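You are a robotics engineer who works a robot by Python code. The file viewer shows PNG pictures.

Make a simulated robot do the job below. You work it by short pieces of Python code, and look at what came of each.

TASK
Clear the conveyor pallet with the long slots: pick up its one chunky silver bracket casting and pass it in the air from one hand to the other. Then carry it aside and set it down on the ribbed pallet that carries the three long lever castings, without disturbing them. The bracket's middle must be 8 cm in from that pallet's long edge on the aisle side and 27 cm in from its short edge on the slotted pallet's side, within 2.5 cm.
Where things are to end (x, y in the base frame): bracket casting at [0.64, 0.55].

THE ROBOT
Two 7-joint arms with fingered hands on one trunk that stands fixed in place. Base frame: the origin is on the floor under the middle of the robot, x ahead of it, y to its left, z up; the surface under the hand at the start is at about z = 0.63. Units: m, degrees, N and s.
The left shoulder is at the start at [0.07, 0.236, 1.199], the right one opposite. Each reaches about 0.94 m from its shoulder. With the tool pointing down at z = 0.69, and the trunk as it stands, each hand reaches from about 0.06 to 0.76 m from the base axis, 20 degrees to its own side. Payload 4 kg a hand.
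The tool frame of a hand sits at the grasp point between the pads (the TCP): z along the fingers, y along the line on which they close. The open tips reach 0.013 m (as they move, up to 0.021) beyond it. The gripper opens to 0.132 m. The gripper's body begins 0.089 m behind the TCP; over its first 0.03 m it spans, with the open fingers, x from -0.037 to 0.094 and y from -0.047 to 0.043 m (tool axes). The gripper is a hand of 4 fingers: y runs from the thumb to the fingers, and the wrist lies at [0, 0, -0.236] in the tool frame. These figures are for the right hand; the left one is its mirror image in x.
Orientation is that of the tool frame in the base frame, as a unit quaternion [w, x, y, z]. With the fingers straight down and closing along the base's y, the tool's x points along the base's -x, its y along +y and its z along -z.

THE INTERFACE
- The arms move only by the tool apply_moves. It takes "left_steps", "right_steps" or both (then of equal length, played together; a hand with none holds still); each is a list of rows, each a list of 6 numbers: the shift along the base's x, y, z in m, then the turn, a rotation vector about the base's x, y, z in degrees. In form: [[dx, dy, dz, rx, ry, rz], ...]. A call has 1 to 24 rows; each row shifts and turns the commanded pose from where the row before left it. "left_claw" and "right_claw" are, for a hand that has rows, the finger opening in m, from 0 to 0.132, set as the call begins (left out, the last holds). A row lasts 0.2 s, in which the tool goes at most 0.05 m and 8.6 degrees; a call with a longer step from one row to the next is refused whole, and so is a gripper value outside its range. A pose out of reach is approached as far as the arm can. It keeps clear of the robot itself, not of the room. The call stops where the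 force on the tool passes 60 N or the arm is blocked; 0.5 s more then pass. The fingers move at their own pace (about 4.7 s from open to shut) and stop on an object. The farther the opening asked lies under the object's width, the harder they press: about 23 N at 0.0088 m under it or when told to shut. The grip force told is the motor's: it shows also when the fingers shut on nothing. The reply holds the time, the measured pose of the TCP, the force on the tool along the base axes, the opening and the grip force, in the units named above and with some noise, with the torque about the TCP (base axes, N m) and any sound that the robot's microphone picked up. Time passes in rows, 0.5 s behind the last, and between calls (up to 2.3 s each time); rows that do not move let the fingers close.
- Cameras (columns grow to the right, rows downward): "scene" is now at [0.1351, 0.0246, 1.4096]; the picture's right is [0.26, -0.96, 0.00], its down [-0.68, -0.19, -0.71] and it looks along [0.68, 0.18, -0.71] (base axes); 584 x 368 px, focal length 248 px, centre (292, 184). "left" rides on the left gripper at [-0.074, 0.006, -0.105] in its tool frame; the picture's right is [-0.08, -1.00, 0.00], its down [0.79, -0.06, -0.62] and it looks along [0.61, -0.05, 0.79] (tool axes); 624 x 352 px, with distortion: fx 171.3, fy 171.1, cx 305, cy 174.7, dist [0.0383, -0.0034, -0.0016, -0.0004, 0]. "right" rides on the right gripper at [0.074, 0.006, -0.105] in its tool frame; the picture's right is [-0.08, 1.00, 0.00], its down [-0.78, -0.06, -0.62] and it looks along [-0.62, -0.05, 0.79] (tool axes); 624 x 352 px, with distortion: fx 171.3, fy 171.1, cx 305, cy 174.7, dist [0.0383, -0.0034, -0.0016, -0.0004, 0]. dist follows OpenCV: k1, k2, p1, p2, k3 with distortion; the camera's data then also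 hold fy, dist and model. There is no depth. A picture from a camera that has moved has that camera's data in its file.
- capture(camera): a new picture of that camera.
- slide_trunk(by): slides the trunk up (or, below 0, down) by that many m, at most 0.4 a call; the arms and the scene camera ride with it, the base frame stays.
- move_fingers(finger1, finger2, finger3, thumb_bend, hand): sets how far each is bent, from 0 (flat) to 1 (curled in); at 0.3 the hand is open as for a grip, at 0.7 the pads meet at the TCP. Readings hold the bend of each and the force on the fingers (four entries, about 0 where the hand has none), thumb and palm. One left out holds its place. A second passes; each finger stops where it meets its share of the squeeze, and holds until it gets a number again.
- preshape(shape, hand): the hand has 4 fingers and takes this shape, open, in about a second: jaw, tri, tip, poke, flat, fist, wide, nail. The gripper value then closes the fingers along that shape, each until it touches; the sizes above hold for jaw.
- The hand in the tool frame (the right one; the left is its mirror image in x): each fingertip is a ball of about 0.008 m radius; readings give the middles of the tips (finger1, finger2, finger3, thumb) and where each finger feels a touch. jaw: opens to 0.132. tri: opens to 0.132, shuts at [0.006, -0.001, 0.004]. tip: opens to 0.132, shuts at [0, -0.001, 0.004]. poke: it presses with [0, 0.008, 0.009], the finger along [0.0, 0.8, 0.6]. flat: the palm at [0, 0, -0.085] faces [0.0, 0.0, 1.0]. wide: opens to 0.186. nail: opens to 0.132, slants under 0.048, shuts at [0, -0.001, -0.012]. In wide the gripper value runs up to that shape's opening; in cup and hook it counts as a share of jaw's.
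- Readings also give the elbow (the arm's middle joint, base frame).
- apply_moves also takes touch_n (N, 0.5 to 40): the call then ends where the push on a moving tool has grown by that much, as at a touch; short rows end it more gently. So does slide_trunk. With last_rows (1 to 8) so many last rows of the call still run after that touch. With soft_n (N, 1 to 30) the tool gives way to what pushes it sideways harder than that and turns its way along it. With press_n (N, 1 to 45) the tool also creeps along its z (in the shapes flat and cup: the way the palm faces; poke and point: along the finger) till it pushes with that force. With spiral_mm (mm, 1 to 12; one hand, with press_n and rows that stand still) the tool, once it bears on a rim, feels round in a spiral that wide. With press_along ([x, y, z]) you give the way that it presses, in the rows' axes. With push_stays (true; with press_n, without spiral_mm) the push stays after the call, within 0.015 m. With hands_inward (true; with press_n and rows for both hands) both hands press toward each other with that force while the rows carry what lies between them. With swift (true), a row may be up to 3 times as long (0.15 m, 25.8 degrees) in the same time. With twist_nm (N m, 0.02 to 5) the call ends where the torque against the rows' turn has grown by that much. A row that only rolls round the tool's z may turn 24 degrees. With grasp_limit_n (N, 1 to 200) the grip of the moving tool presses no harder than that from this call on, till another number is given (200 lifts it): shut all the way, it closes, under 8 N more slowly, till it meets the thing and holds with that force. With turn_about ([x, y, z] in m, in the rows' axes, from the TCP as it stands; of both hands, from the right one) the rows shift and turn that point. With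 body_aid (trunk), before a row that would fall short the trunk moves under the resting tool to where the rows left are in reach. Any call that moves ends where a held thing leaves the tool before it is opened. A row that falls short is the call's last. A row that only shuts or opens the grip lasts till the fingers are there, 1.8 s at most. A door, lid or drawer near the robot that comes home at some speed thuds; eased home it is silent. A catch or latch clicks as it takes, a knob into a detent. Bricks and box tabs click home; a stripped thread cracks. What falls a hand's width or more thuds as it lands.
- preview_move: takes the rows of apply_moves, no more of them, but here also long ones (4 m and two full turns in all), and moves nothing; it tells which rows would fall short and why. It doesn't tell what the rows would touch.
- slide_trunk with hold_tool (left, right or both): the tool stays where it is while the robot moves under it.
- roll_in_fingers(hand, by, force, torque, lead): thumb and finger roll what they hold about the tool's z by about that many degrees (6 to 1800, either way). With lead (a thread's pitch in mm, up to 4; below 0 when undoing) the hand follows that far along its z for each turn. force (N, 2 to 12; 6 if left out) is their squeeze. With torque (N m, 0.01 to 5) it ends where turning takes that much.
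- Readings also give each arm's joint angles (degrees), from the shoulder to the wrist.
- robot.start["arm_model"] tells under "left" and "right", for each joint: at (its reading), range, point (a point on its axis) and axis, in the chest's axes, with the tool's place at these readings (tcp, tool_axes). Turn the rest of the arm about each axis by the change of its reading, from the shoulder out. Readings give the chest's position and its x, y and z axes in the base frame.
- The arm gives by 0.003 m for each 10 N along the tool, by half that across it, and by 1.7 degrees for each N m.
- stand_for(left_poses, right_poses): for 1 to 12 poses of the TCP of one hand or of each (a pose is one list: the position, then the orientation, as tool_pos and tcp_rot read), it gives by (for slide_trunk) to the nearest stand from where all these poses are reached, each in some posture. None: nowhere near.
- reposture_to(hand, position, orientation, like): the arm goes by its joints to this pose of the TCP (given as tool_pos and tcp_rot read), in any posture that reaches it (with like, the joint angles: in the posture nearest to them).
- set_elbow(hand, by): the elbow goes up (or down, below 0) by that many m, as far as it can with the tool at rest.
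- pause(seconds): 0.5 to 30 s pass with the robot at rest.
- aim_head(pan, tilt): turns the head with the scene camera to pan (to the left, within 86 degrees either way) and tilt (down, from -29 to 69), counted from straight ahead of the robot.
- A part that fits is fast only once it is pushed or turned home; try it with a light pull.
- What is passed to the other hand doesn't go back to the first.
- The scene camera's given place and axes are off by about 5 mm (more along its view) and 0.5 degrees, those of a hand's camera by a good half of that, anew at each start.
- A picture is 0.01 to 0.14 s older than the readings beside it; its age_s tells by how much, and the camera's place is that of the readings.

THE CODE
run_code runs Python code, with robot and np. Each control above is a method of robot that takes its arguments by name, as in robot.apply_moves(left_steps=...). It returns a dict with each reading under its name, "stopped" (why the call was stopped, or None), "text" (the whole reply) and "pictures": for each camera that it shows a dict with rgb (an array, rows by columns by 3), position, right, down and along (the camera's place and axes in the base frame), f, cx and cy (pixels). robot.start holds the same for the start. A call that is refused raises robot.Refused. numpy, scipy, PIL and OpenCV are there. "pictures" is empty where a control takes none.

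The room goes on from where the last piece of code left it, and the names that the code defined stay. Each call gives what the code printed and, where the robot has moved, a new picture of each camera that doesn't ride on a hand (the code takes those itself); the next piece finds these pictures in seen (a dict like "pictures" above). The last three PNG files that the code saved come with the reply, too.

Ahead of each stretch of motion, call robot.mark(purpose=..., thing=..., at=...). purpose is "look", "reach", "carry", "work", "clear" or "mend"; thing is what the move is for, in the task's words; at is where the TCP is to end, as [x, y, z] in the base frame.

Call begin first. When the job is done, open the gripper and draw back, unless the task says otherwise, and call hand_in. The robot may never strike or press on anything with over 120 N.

Request:
begin()

```text
The code runs in /workdir/runs/start0.
time: 0.0
left_tool_pos: [0.3287, 0.4491, 0.9674]
left_tcp_rot: [-0.001, 0.0, 1.0, -0.001]
left_contact_force: [0.8, 0.1, -0.3]
left_moment: [0.02, 0.0, -0.01]
left_gripper_width: 0.1317
left_finger_force: 0.1
left_shape: jaw
left_bend: [0.3, 0.3, 0.3, 0.3]
left_finger forces: [0.0, 0.1, 0.1, 0.0, 0.1, 0.0]
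left_fingertips: [[-0.0239, 0.0744, 0.0053], [0.0001, 0.0747, 0.005], [0.0229, 0.0742, 0.0048], [-0.0003, -0.0761, 0.0042]]
left_joint angles: [10.6, 120.7, -15.0, 132.3, -66.8, 20.0, -140.5]
left_elbow: [0.0677, 0.5348, 1.3735]
right_tool_pos: [0.5602, 0.0105, 1.0723]
right_tcp_rot: [-0.001, -0.001, 1.0, 0.0]
right_contact_force: [0.3, 1.0, 0.1]
right_moment: [-0.03, 0.04, 0.02]
right_gripper_width: 0.1315
right_finger_force: 0.0
right_shape: jaw
right_bend: [0.3, 0.3, 0.3, 0.3]
right_finger forces: [0.0, 0.0, 0.0, 0.1, 0.1, 0.1]
right_fingertips: [[0.023, 0.074, 0.0051], [-0.0002, 0.0737, 0.0045], [-0.0232, 0.074, 0.0053], [0.0004, -0.0754, 0.0037]]
right_joint angles: [123.0, 1.8, -109.0, 73.2, -83.6, 36.5, 67.9]
right_elbow: [0.3659, -0.2174, 1.3802]
trunk travel left (down, up): [-0.678, 0.262]
chest position: [0.0035, 0.0026, 1.1982]
chest axes: [[1.0, 0.0, -0.0029], [0.0, 1.0, -0.0019], [0.0029, 0.0019, 1.0]]
head pan, tilt: [15.2, 44.8]
at 0 s; pictures: scene
```

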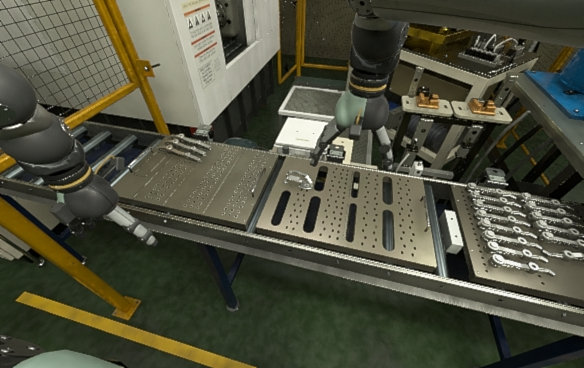

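```python
from PIL import Image
import cv2, json
s=robot.start
print(s.keys())
p=s['pictures']['scene']
print({k:v for k,v in p.items() if k!='rgb'})
im=Image.fromarray(p['rgb'])
im.resize((1752,1104),Image.LANCZOS).save('scene.png')
L=robot.capture(camera='left'); R=robot.capture(camera='right')
for n,c in (('left',L),('right',R)):
    q=c['pictures'][n]
    print({k:v for k,v in q.items() if k!='rgb'})
    Image.fromarray(q['rgb']).resize((1560,880),Image.LANCZOS).save(n+'.png')
print(s['arm_model'])
```

```text
dict_keys(['stopped', 'text', 'time', 'left_tool_pos', 'left_tcp_rot', 'left_contact_force', 'left_moment', 'left_gripper_width', 'left_finger_force', 'left_shape', 'left_bend', 'left_finger forces', 'left_fingertips', 'left_joint angles', 'left_elbow', 'right_tool_pos', 'right_tcp_rot', 'right_contact_force', 'right_moment', 'right_gripper_width', 'right_finger_force', 'right_shape', 'right_bend', 'right_finger forces', 'right_fingertips', 'right_joint angles', 'right_elbow', 'trunk travel left (down, up)', 'chest position', 'chest axes', 'head pan, tilt', 'pictures', 'arm_model'])
{'position': array([0.1351, 0.0246, 1.4096]), 'right': array([ 0.2623, -0.965 ,  0.001 ]), 'down': array([-0.6818, -0.1861, -0.7074]), 'along': array([ 0.6828,  0.1849, -0.7068]), 'f': 248.4, 'cx': 292.0, 'cy': 184.0, 'age_s': 0.039}
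{'position': array([0.4058, 0.4534, 1.0733]), 'right': array([ 0.0779, -0.997 ,  0.0014]), 'down': array([-0.7843, -0.0604,  0.6174]), 'along': array([-0.6154, -0.0492, -0.7867]), 'f': 171.3, 'cx': 305.0, 'cy': 174.7, 'fy': 171.1, 'dist': array([ 0.0383, -0.0034, -0.0016, -0.0004,  0.    ]), 'model': 'radial', 'age_s': 0.023}
{'position': array([0.4844, 0.0159, 1.176 ]), 'right': array([ 0.0787,  0.9969, -0.0017]), 'down': array([ 0.7856, -0.0609,  0.6158]), 'along': array([ 0.6137, -0.0498, -0.7879]), 'f': 171.3, 'cx': 305.0, 'cy': 174.7, 'fy': 171.1, 'dist': array([ 0.0383, -0.0034, -0.0016, -0.0004,  0.    ]), 'model': 'radial', 'age_s': 0.023}
{'left': {'at': [10.58, 120.7, -15.01, 132.32, -66.84, 19.97, -140.46], 'range': [[-66.0, 170.0], [-23.0, 147.0], [-147.0, 147.0], [2.0, 144.0], [-84.0, 84.0], [-115.0, 115.0], [-172.0, 172.0]], 'point': [[0.0666, 0.16, 0.0008], [0.0666, 0.2333, 0.0009], [0.0566, 0.3228, 0.0533], [0.0646, 0.5358, 0.1745], [0.3065, 0.4239, 0.0825], [0.3239, 0.4448, 0.0089], [0.3241, 0.4449, -0.0461]], 'axis': [[0.0, -1.0, -0.0019], [0.9825, -0.0003, 0.1864], [0.0952, -0.8589, -0.5032], [-0.0995, 0.4948, -0.8633], [-0.5964, -0.7242, -0.3462], [-0.7714, 0.6363, -0.002], [-0.0047, -0.0027, 1.0]], 'slides': [False, False, False, False, False, False, False], 'tcp': [0.325, 0.4454, -0.2275], 'tool_axes': [[-1.0, -0.0003, -0.0048], [-0.0004, 1.0, 0.0027], [0.0047, 0.0027, -1.0]]}, 'right': {'at': [123.01, 1.77, -108.97, 73.16, -83.65, 36.47, 67.87], 'range': [[-66.0, 170.0], [-23.0, 147.0], [-147.0, 147.0], [2.0, 144.0], [-84.0, 84.0], [-115.0, 115.0], [-172.0, 172.0]], 'point': [[0.0666, -0.1645, 0.0002], [0.0666, -0.2377, 0.0], [0.1537, -0.2411, 0.057], [0.3635, -0.2191, 0.182], [0.509, 0.0223, 0.1769], [0.5525, 0.0049, 0.114], [0.5527, 0.005, 0.059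]], 'axis': [[0.0, -1.0, -0.0019], [0.5472, 0.0016, -0.837], [0.8366, -0.0319, 0.5468], [-0.509, 0.3235, 0.7977], [0.7421, -0.3046, 0.5971], [0.3771, 0.9262, 0.0037], [0.0045, 0.0022, -1.0]], 'slides': [False, False, False, False, False, False, False], 'tcp': [0.5535, 0.0054, -0.1224], 'tool_axes': [[-1.0, 0.0004, -0.0045], [0.0004, 1.0, 0.0022], [0.0045, 0.0022, -1.0]]}}
at 0 s; pictures: scene.png, left.png, right.png
```

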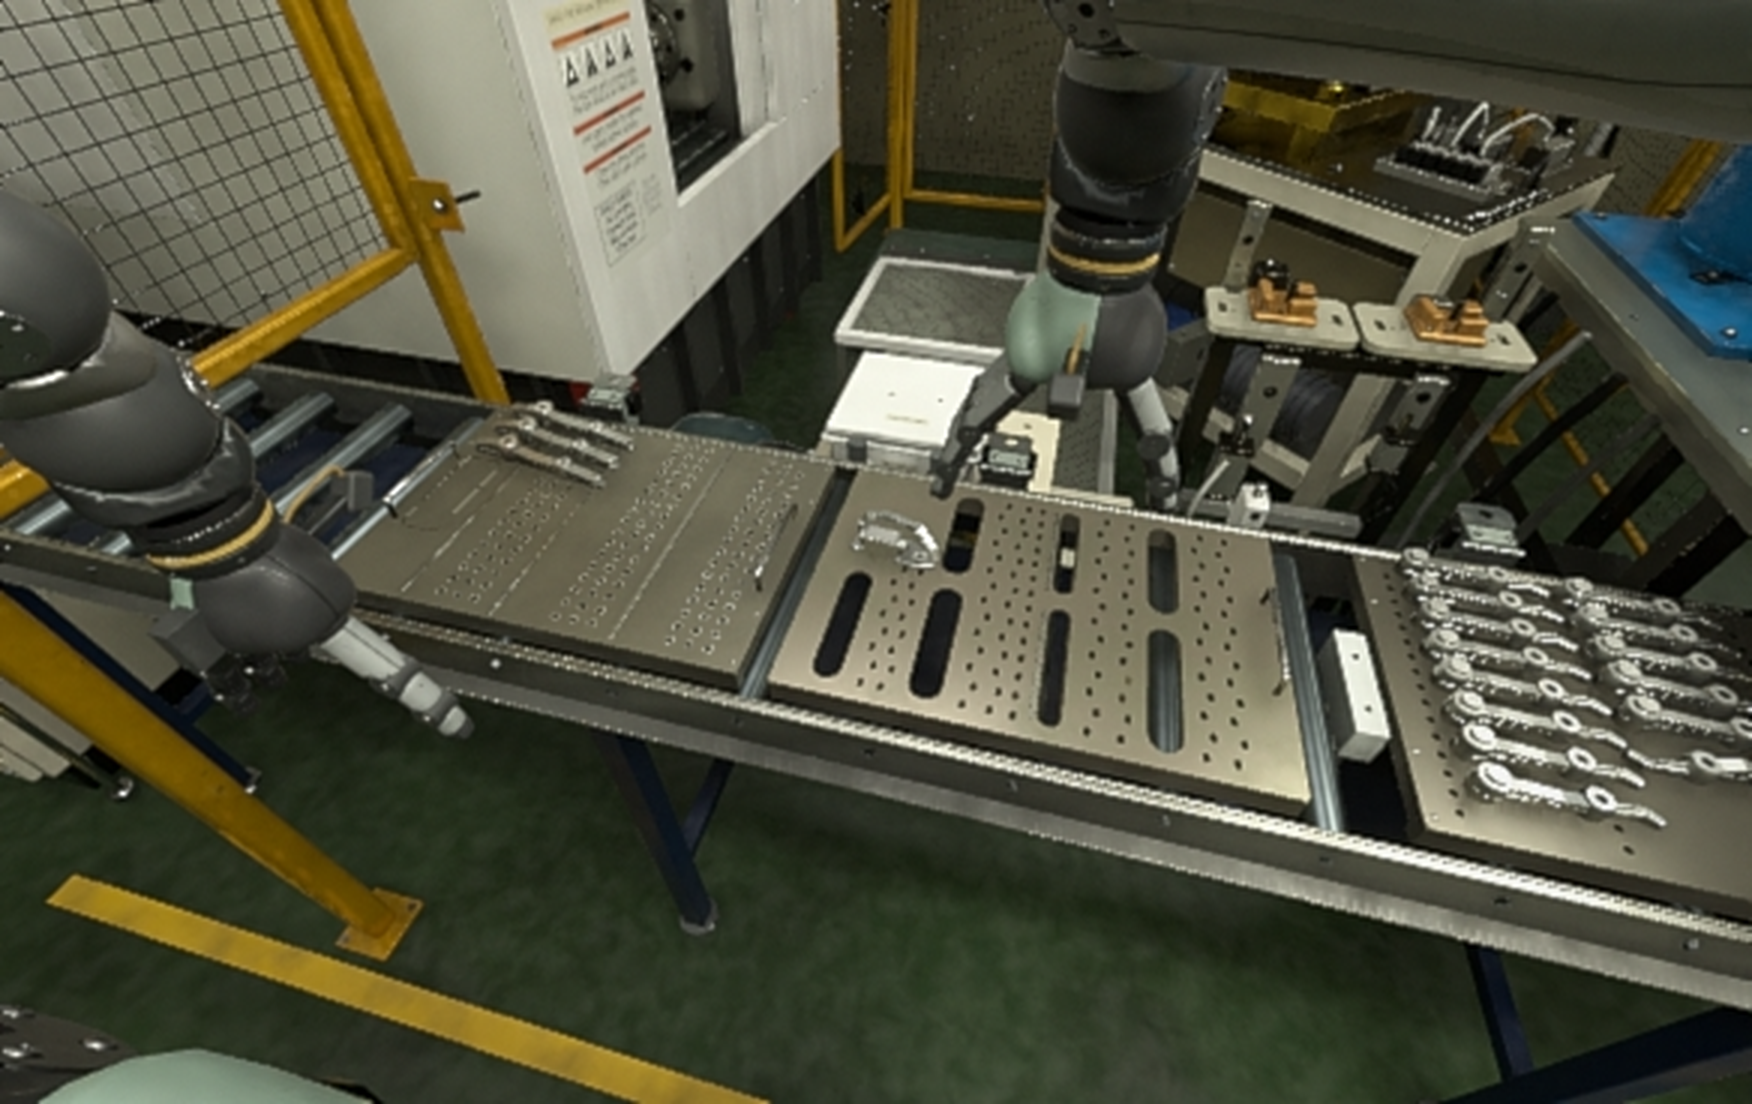

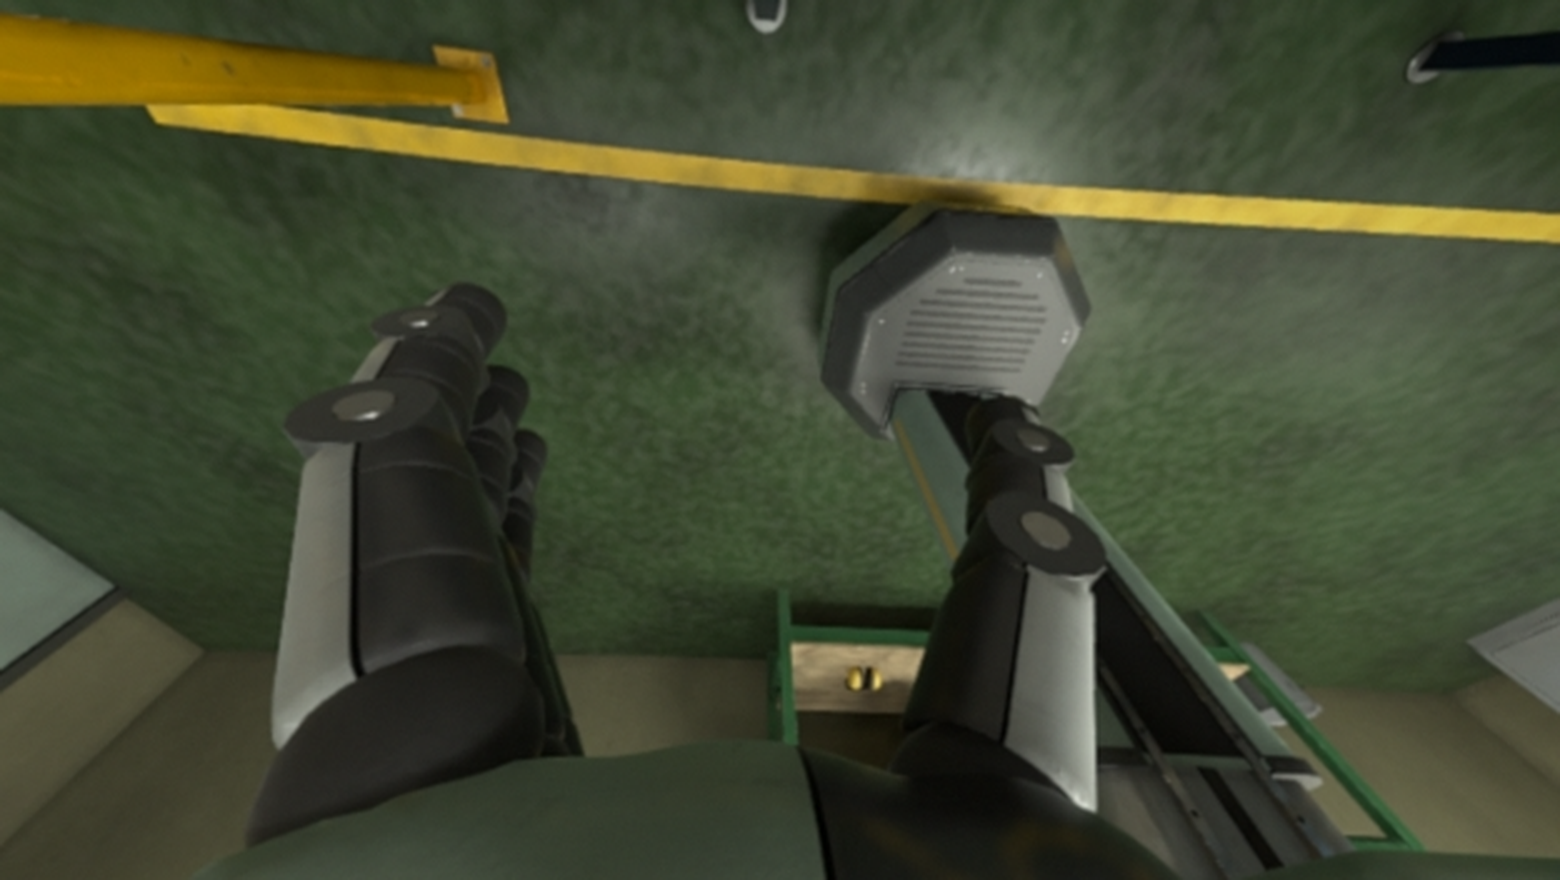

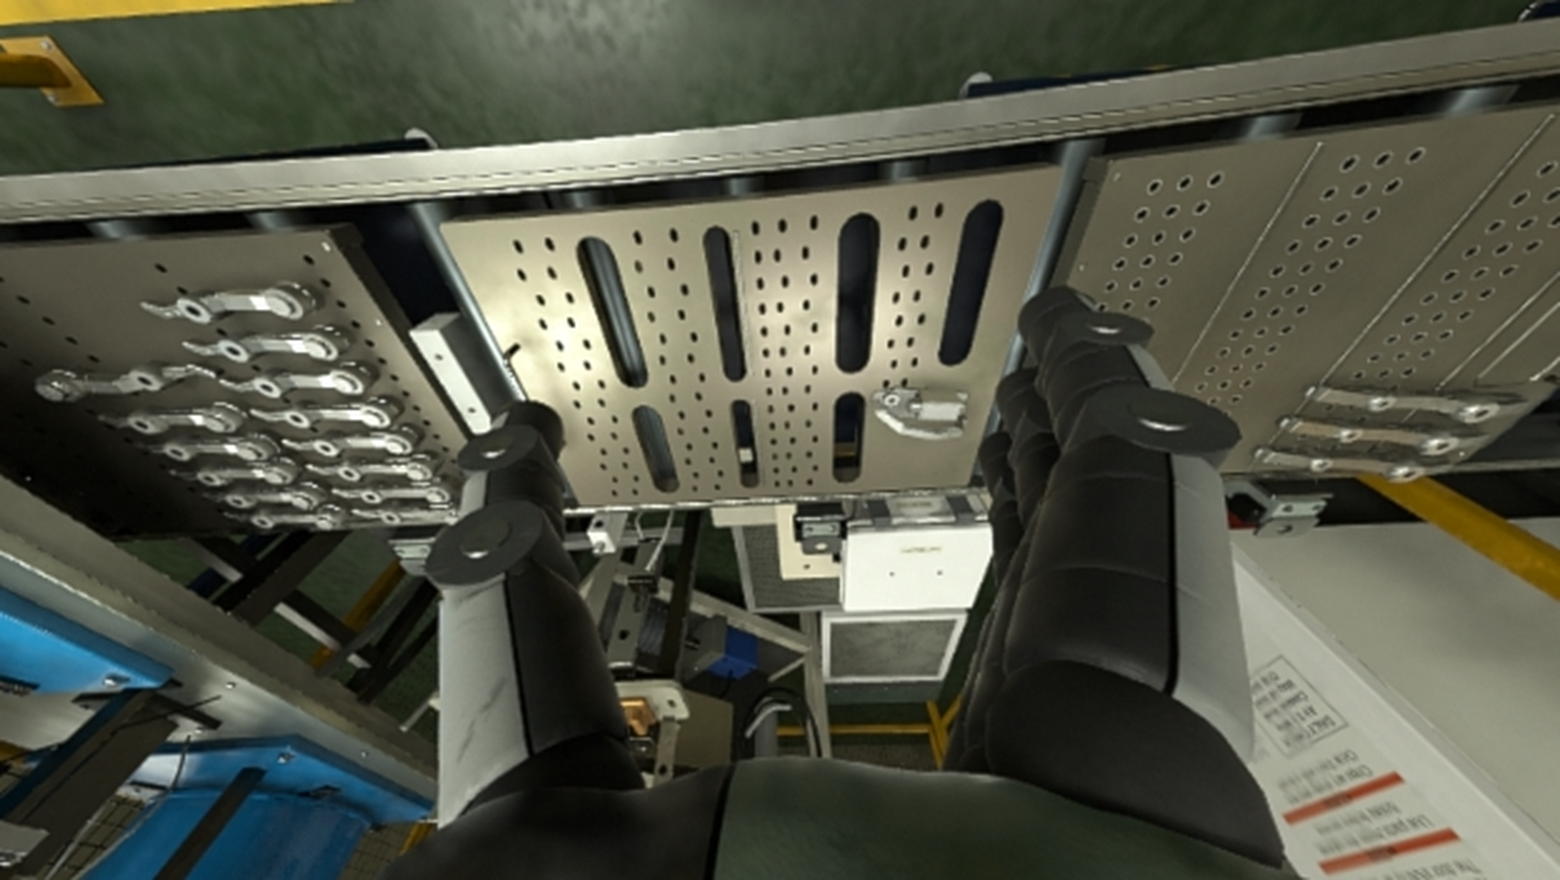

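```python
from scipy.spatial.transform import Rotation as Rot
def ray(p,u,v):
    if 'dist' in p:
        K=np.array([[p['f'],0,p['cx']],[0,p['fy'],p['cy']],[0,0,1.]])
        x,y=cv2.undistortPoints(np.array([[[u,v]]],float),K,np.array(p['dist'],float)).ravel()
    else:
        x,y=(u-p['cx'])/p['f'],(v-p['cy'])/p['f']
    d=np.array(p['along'])+x*np.array(p['right'])+y*np.array(p['down'])
    return np.array(p['position']),d/np.linalg.norm(d)
def onz(p,u,v,z):
    o,d=ray(p,u,v); return o+d*(z-o[2])/d[2]
def proj(p,X):
    X=np.atleast_2d(np.array(X,float))-np.array(p['position'])
    c=np.stack([X@p['right'],X@p['down'],X@p['along']],1)
    if 'dist' in p:
        K=np.array([[p['f'],0,p['cx']],[0,p['fy'],p['cy']],[0,0,1.]])
        return cv2.projectPoints(c,np.zeros(3),np.zeros(3),K,np.array(p['dist'],float))[0].reshape(-1,2)
    return np.stack([p['cx']+p['f']*c[:,0]/c[:,2],p['cy']+p['f']*c[:,1]/c[:,2]],1)
def tri(obs):
    A=np.zeros((3,3));b=np.zeros(3);rs=[ray(*o) for o in obs]
    for o,d in rs:
        M=np.eye(3)-np.outer(d,d);A+=M;b+=M@o
    X=np.linalg.solve(A,b)
    return X,[round(float(np.linalg.norm(np.cross(X-o,d))),4) for o,d in rs]
def avg(cam,n=6):
    ps=[robot.capture(camera=cam)['pictures'][cam] for i in range(n)]
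    p=dict(ps[-1]); p['rgb']=np.mean([q['rgb'].astype(float) for q in ps],0).round().astype(np.uint8)
    for k in ('position','right','down','along'): p[k]=np.mean([q[k] for q in ps],0)
    return p
from PIL import ImageDraw
def crop(p,box,k,name,grid=10,pts=None):
    u0,v0,u1,v1=box
    im=Image.fromarray(p['rgb']).crop(box).resize(((u1-u0)*k,(v1-v0)*k),Image.BICUBIC)
    d=ImageDraw.Draw(im)
    if grid:
        for u in range((u0//grid+1)*grid,u1,grid):
            x=(u-u0+.5)*k; d.line([x,0,x,8],fill='red'); d.text((x+2,8),str(u),fill='red')
        for v in range((v0//grid+1)*grid,v1,grid):
            y=(v-v0+.5)*k; d.line([0,y,8,y],fill='red'); d.text((10,y-5),str(v),fill='red')
    if pts is not None:
        for (u,v) in pts:
            x=(u-u0+.5)*k;y=(v-v0+.5)*k; d.ellipse([x-3,y-3,x+3,y+3],outline='red')
    im.save(name)
S0=avg('scene'); R0=avg('right')
crop(S0,(270,155,330,205),20,'a.png',5)
crop(R0,(335,140,405,190),18,'b.png',5)
crop(S0,(100,120,320,250),7,'c.png',10)
```

```text
at 0 s; pictures: a.png, b.png, c.png
```

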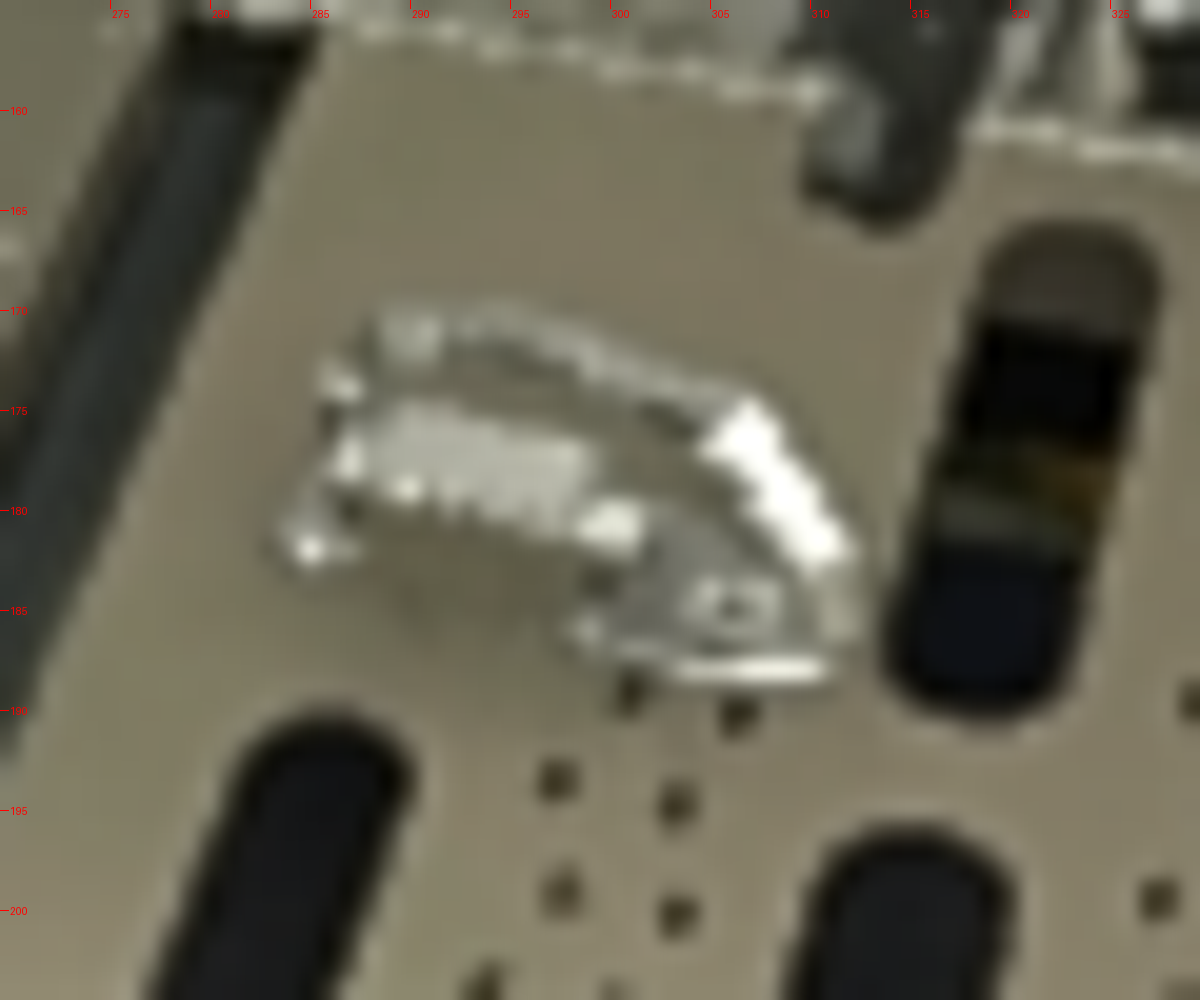

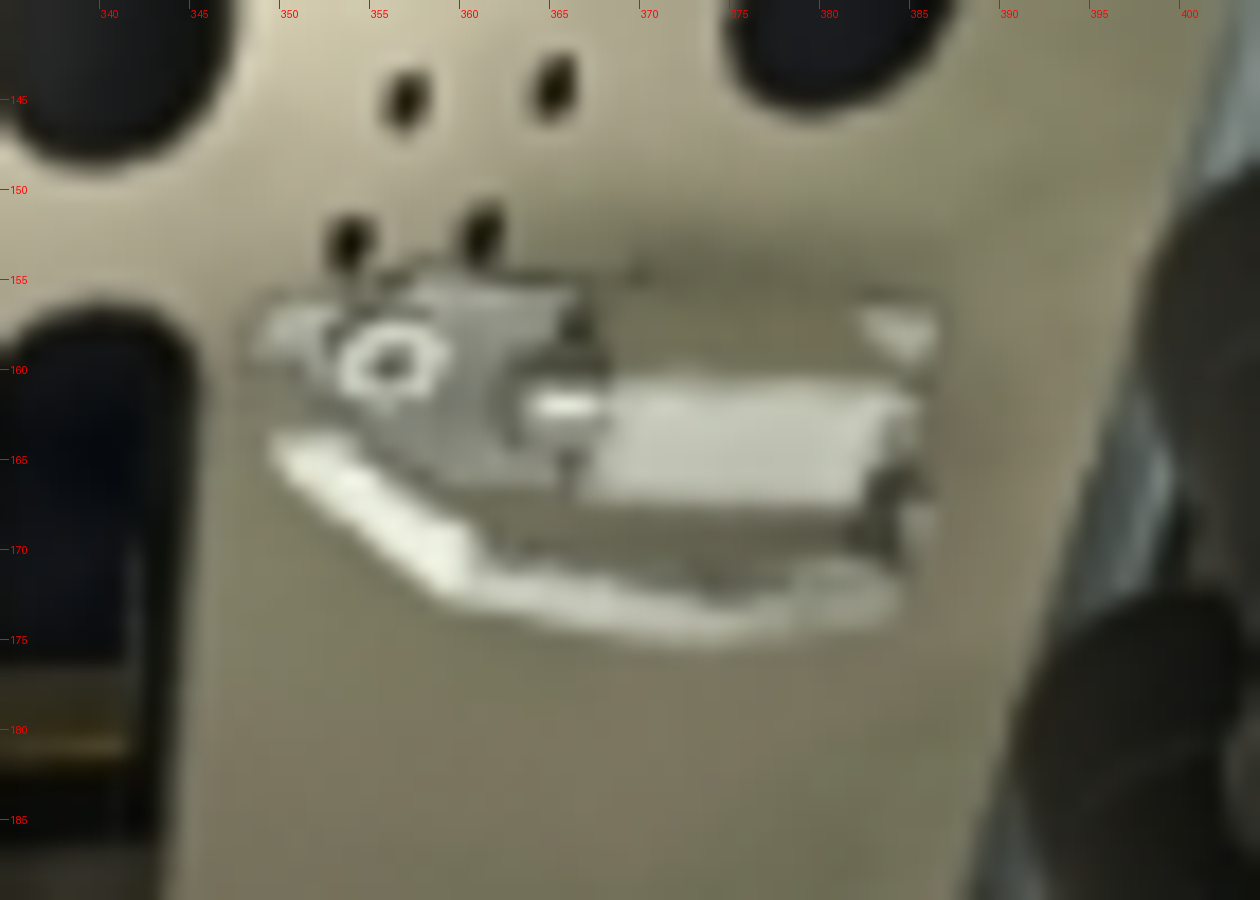

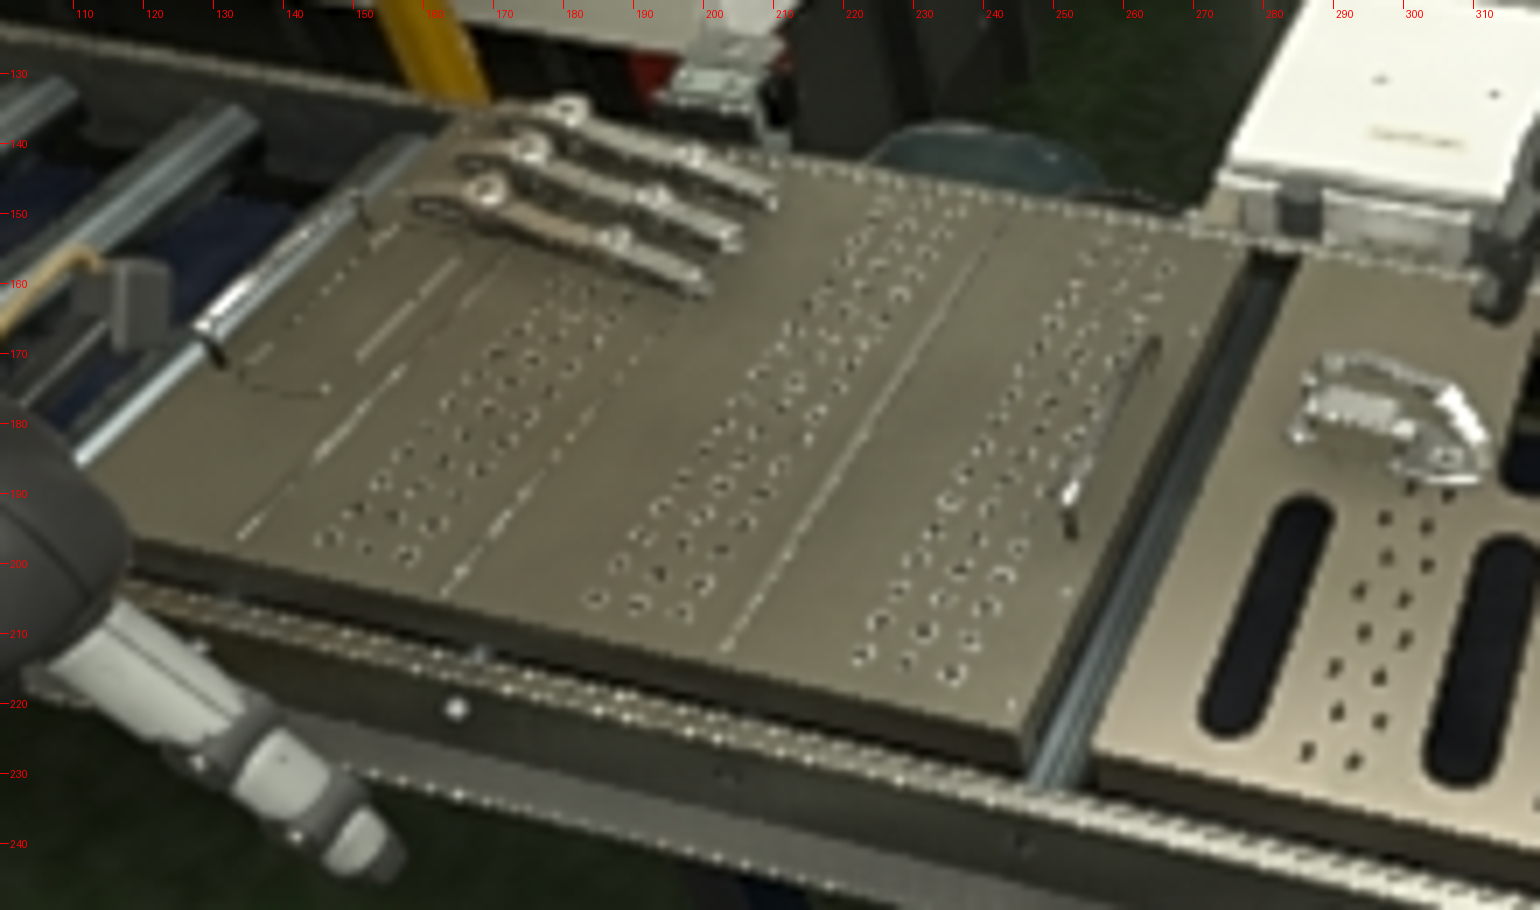

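```python
np.set_printoptions(precision=4,suppress=True)
prs={'h1':((301,189.3),(361.2,152.6)),'h2':((306.3,190),(354,153)),'h3':((297.3,193.6),(365.2,144.5)),'h4':((303.3,194.7),(357,145)),
'boss':((306.1,184.8),(356.1,159.6)),'brightA':((306.3,175.5),(359.5,171)),'brightB':((310.5,182),(351.5,164.7)),
'farL':((290,171.5),(382,172.5)),'nearL':((285,181.5),(384.5,157.5)),'cyl':((300,180.8),(366,162)),'plateNL':((287.5,178.5),(384,161.5)),'plateFL':((289,175),(382,167)),'plateFR':((299,177),(367,167)),
'cornerSlot':((255.5,226.5),(424,66.5)),'cornerRib':((245.5,224.5),(443,63.5))}
for k,(a,b) in prs.items():
    print(k,*tri([(S0,*a),(R0,*b)]))
for z in (0.63,0.66,0.70): print(z,onz(S0,245.5,224.5,z),onz(S0,120,196.5,z),onz(S0,278,156,z))
crop(R0,(380,20,624,210),6,'a.png',10)
crop(R0,(160,50,450,220),5,'b.png',10)
crop(S0,(240,140,460,290),7,'c.png',10)
```

```text
h1 [0.7449 0.1544 0.7585] [0.0021, 0.0021]
h2 [0.7415 0.1336 0.7636] [0.0026, 0.0026]
h3 [0.7195 0.1616 0.7598] [0.0022, 0.0022]
h4 [0.7175 0.1391 0.7627] [0.0023, 0.0023]
boss [0.7576 0.1387 0.7731] [0.0024, 0.0024]
brightA [0.7798 0.1443 0.7975] [0.0023, 0.0023]
brightB [0.7686 0.1253 0.7805] [0.0022, 0.0022]
farL [0.8002 0.212  0.7839] [0.0012, 0.0012]
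nearL [0.766  0.2212 0.7602] [0.0023, 0.0023]
cyl [0.7598 0.1625 0.785 ] [0.0023, 0.0023]
plateNL [0.7644 0.2114 0.7809] [0.0012, 0.0012]
plateFL [0.7845 0.211  0.7795] [0.0019, 0.0019]
plateFR [0.7817 0.1707 0.7802] [0.0036, 0.0036]
cornerSlot [0.5525 0.2569 0.7529] [0.0016, 0.0016]
cornerRib [0.5505 0.2907 0.7549] [0.0008, 0.0008]
0.63 [0.6305 0.3424 0.63  ] [0.6249 0.9098 0.63  ] [1.0611 0.3481 0.63  ]
0.66 [0.6114 0.3302 0.66  ] [0.6061 0.8757 0.66  ] [1.0255 0.3357 0.66  ]
0.7 [0.586  0.3139 0.7   ] [0.5809 0.8303 0.7   ] [0.9779 0.3191 0.7   ]
at 0 s; pictures: a.png, b.png, c.png
```

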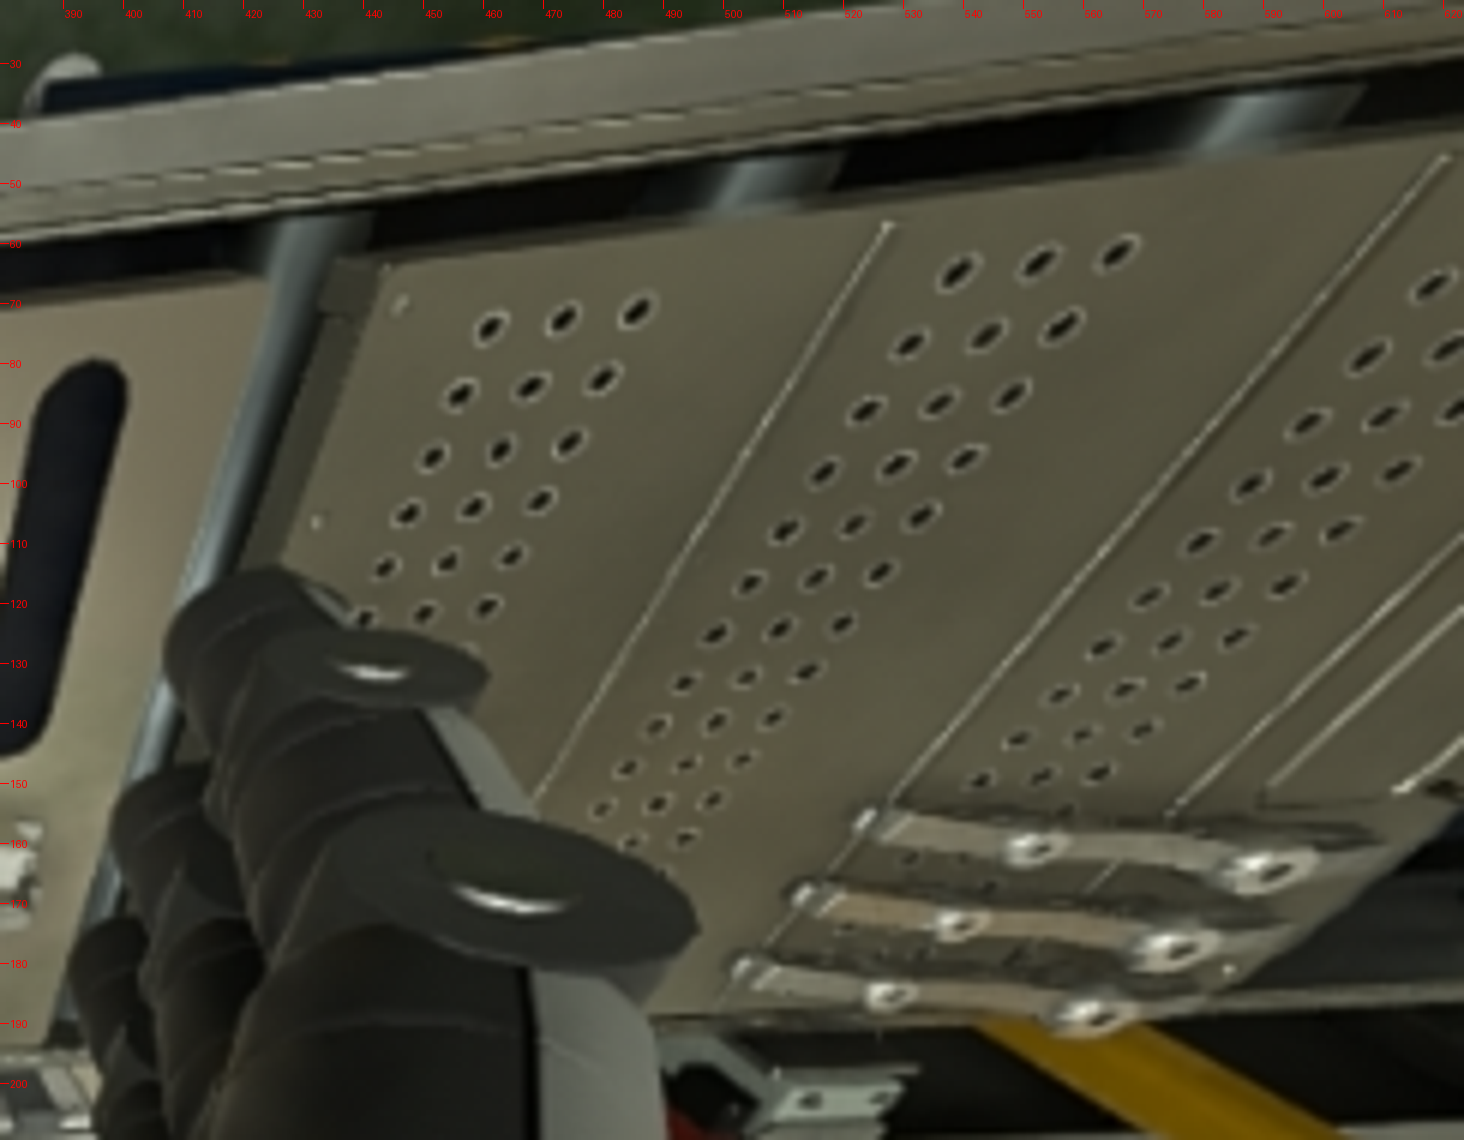

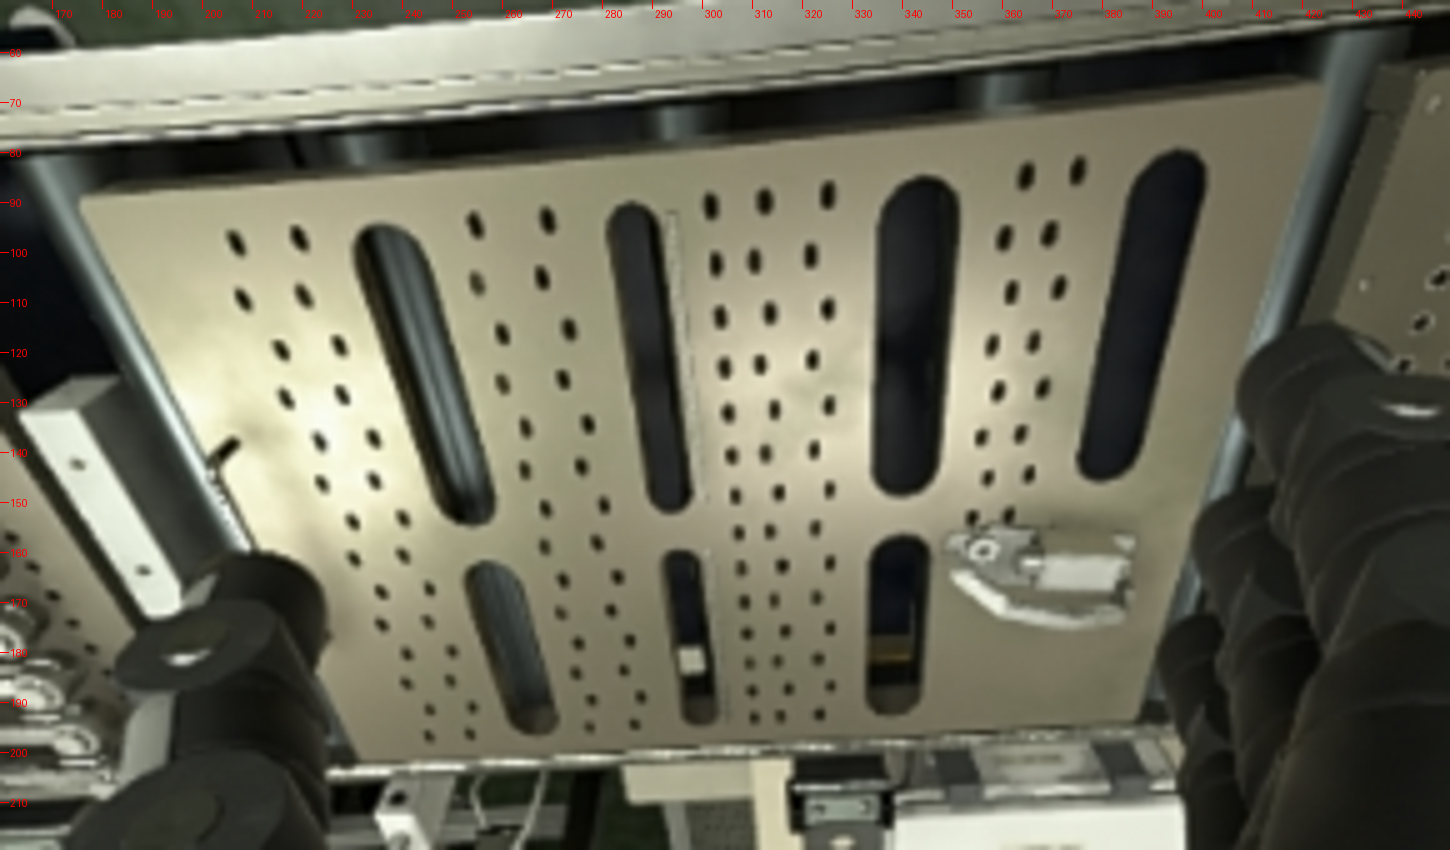

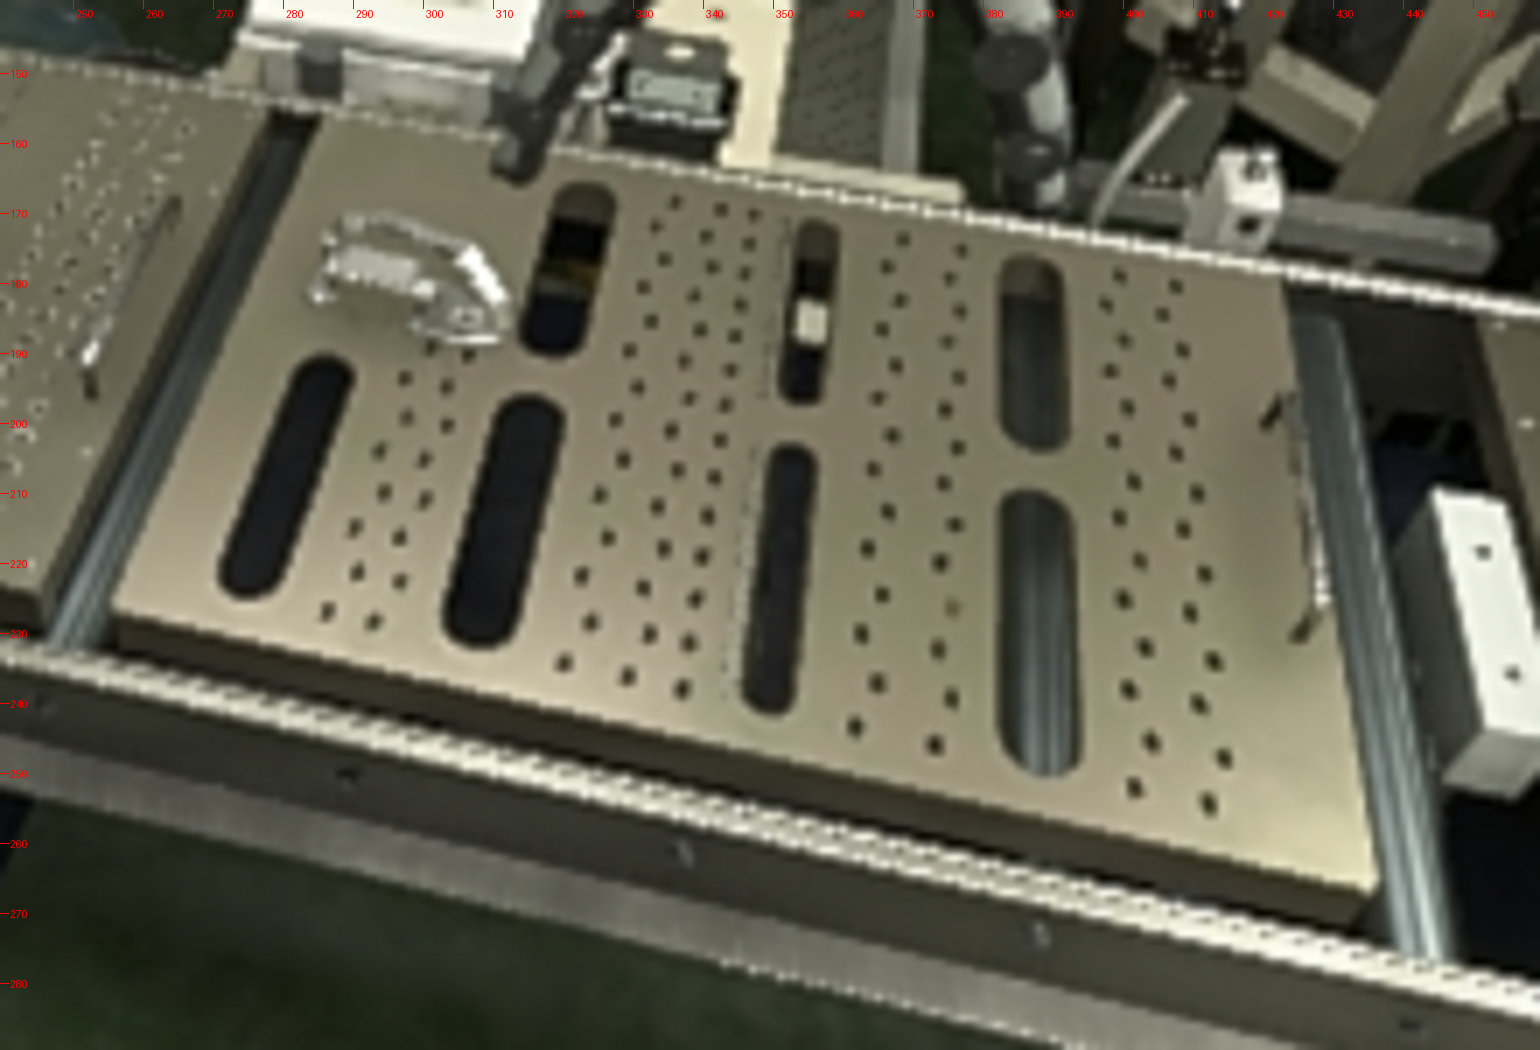

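```python
from scipy.optimize import least_squares
from scipy import ndimage as ndi
def refine(p,u,v,r=2):
    g=p['rgb'].astype(float).mean(2)
    for it in range(3):
        iu,iv=int(round(u)),int(round(v))
        w=g[iv-r:iv+r+1,iu-r:iu+r+1]; bg=np.median(g[iv-r-2:iv+r+3,iu-r-2:iu+r+3])
        w=np.clip(bg*0.93-w,0,None)
        if w.sum()==0: break
        vv,uu=np.mgrid[iv-r:iv+r+1,iu-r:iu+r+1]
        u,v=(w*uu).sum()/w.sum(),(w*vv).sum()/w.sum()
    return u,v
def cS(x,y): return (240+x/7-.5,140+y/7-.5)
def cR(x,y): return (160+x/5-.5,50+y/5-.5)
M=[((327,612),(1078,171)),((373,622),(1026,176)),((358,572),(1049,233)),((400,581),(1004,237)),((404,378),(1029,474)),((447,386),(988,477)),
((564,663),(828,195)),((628,676),(765,201)),((682,689),(711,206)),((855,727),(547,220)),((935,744),(476,225)),((1135,788),(300,238)),((1209,804),(237,242)),
((676,202),(819,714)),((721,209),(783,716)),((754,215),(754,717)),((903,239),(634,724)),((961,250),(590,727)),((1119,275),(470,734)),((1176,286),(429,737)),
((888,511),(588,424)),((955,524),(526,428))]
obs=[(refine(S0,*cS(*a)),refine(R0,*cR(*b)),0) for a,b in M]
def cS2(x,y): return (100+x/7-.5,120+y/7-.5)
def cR2(x,y): return (380+x/6-.5,20+y/6-.5)
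M2=[((951,673),(490,328)),((906,663),(563,319)),((861,655),(637,311)),((681,613),(959,272)),((638,605),(1039,262)),((596,598),(1117,253)),((407,555),(1432,285))]
obs+=[(cS2(*a),cR2(*b),1) for a,b in M2[:6]]
def adj(p,x):
    q=dict(p);Rr=Rot.from_rotvec(np.radians(x[3:6]))
    q['position']=p['position']+x[:3]
    for k in ('right','down','along'): q[k]=Rr.apply(p[k])
    return q
def res(x):
    a=adj(S0,x[:6]);b=adj(R0,x[6:12]);r=[]
    for s_,r_,i in obs:
        X=onz(b,*r_,x[12+i]); r+=list((proj(a,X)[0]-s_)/0.3)
    return np.r_[r,x[:3]/.004,x[3:6]/.35,x[6:9]/.002,x[9:12]/.25]
o=least_squares(res,np.r_[np.zeros(12),.755,.755]);print(o.x,np.sqrt(np.diag(np.linalg.inv(o.jac.T@o.jac))));print(o.fun.round(1))
Sa=adj(S0,o.x[:6]);Ra=adj(R0,o.x[6:12]);cal0=o.x
for k,(a,b) in prs.items():
    print(k,*tri([(Sa,*a),(Ra,*b)]))
def rect(p,z,xr,yr,res=0.001):
    xs=np.arange(xr[1],xr[0],-res);ys=np.arange(yr[1],yr[0],-res)
    X,Y=np.meshgrid(xs,ys,indexing='ij')
    uv=proj(p,np.stack([X.ravel(),Y.ravel(),np.full(X.size,z)],1)).reshape(*X.shape,2).astype(np.float32)
    im=Image.fromarray(cv2.remap(p['rgb'],uv[...,0],uv[...,1],cv2.INTER_CUBIC));d=ImageDraw.Draw(im)
    st=0.05 if res>=0.0006 else 0.01
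    for x in np.arange(np.ceil(xr[0]/st)*st,xr[1],st): d.line([0,(xr[1]-x)/res,8,(xr[1]-x)/res],fill='red');d.text((10,(xr[1]-x)/res-5),'%.2f'%x,fill='red')
    for y in np.arange(np.ceil(yr[0]/st)*st,yr[1],st): d.line([(yr[1]-y)/res,0,(yr[1]-y)/res,8],fill='red');d.text(((yr[1]-y)/res-10,10),'%.2f'%y,fill='red')
    return im
rect(Sa,o.x[12],(0.45,1.05),(-0.4,1.0)).save('a.png');rect(Ra,o.x[12],(0.45,1.05),(-0.4,1.0)).save('b.png')
```

```text
[-0.0035 -0.0002 -0.0054  0.3563  0.1757 -0.4316  0.0009  0.      0.0014
  0.0802  0.6277  0.2142  0.7542  0.7573] [0.0036 0.0024 0.0029 0.1751 0.1817 0.1997 0.002  0.0018 0.0019 0.164
 0.2064 0.2011 0.0054 0.0055]
[-0.3 -1.3  0.4 -1.1  0.3 -0.7  0.3 -1.  -0.2 -0.  -0.1 -0.6  0.3 -0.8
  0.4 -1.5  0.8 -2.1  1.5 -2.8  1.4 -2.4  2.3 -2.8  2.4 -3.1  0.5 -1.2
  1.  -0.9  0.4 -1.1  0.8 -0.9  0.7 -2.   0.6 -1.8  0.3 -2.4 -8.8 14.8
 -5.9 15.6  0.7 -0.3  0.6  0.1  0.6 -0.8 -0.8  1.  -0.6  0.6  0.  -0.2
 -0.9 -0.  -1.4  1.   0.5 -1.2  0.4  0.   0.7  0.3  2.5  0.9]
h1 [0.7432 0.1559 0.7508] [0.0001, 0.0001]
h2 [0.7414 0.1355 0.7538] [0.0004, 0.0004]
h3 [0.7175 0.1633 0.7524] [0.0001, 0.0001]
h4 [0.7169 0.1411 0.7532] [0.0002, 0.0002]
boss [0.7571 0.1403 0.7642] [0.0001, 0.0001]
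brightA [0.7781 0.1454 0.7905] [0.0003, 0.0003]
brightB [0.7692 0.127  0.7703] [0.0002, 0.0002]
farL [0.7927 0.2108 0.7835] [0.0012, 0.0012]
nearL [0.76   0.2209 0.7585] [0.0, 0.0]
cyl [0.7572 0.1635 0.7789] [0.0002, 0.0002]
plateNL [0.7587 0.2112 0.7788] [0.0011, 0.0011]
plateFL [0.778  0.2104 0.7782] [0.0004, 0.0004]
plateFR [0.778  0.1713 0.7754] [0.0012, 0.0012]
cornerSlot [0.5477 0.2579 0.7509] [0.0001, 0.0001]
cornerRib [0.5454 0.2911 0.7541] [0.0006, 0.0006]
at 0 s; pictures: a.png, b.png
```

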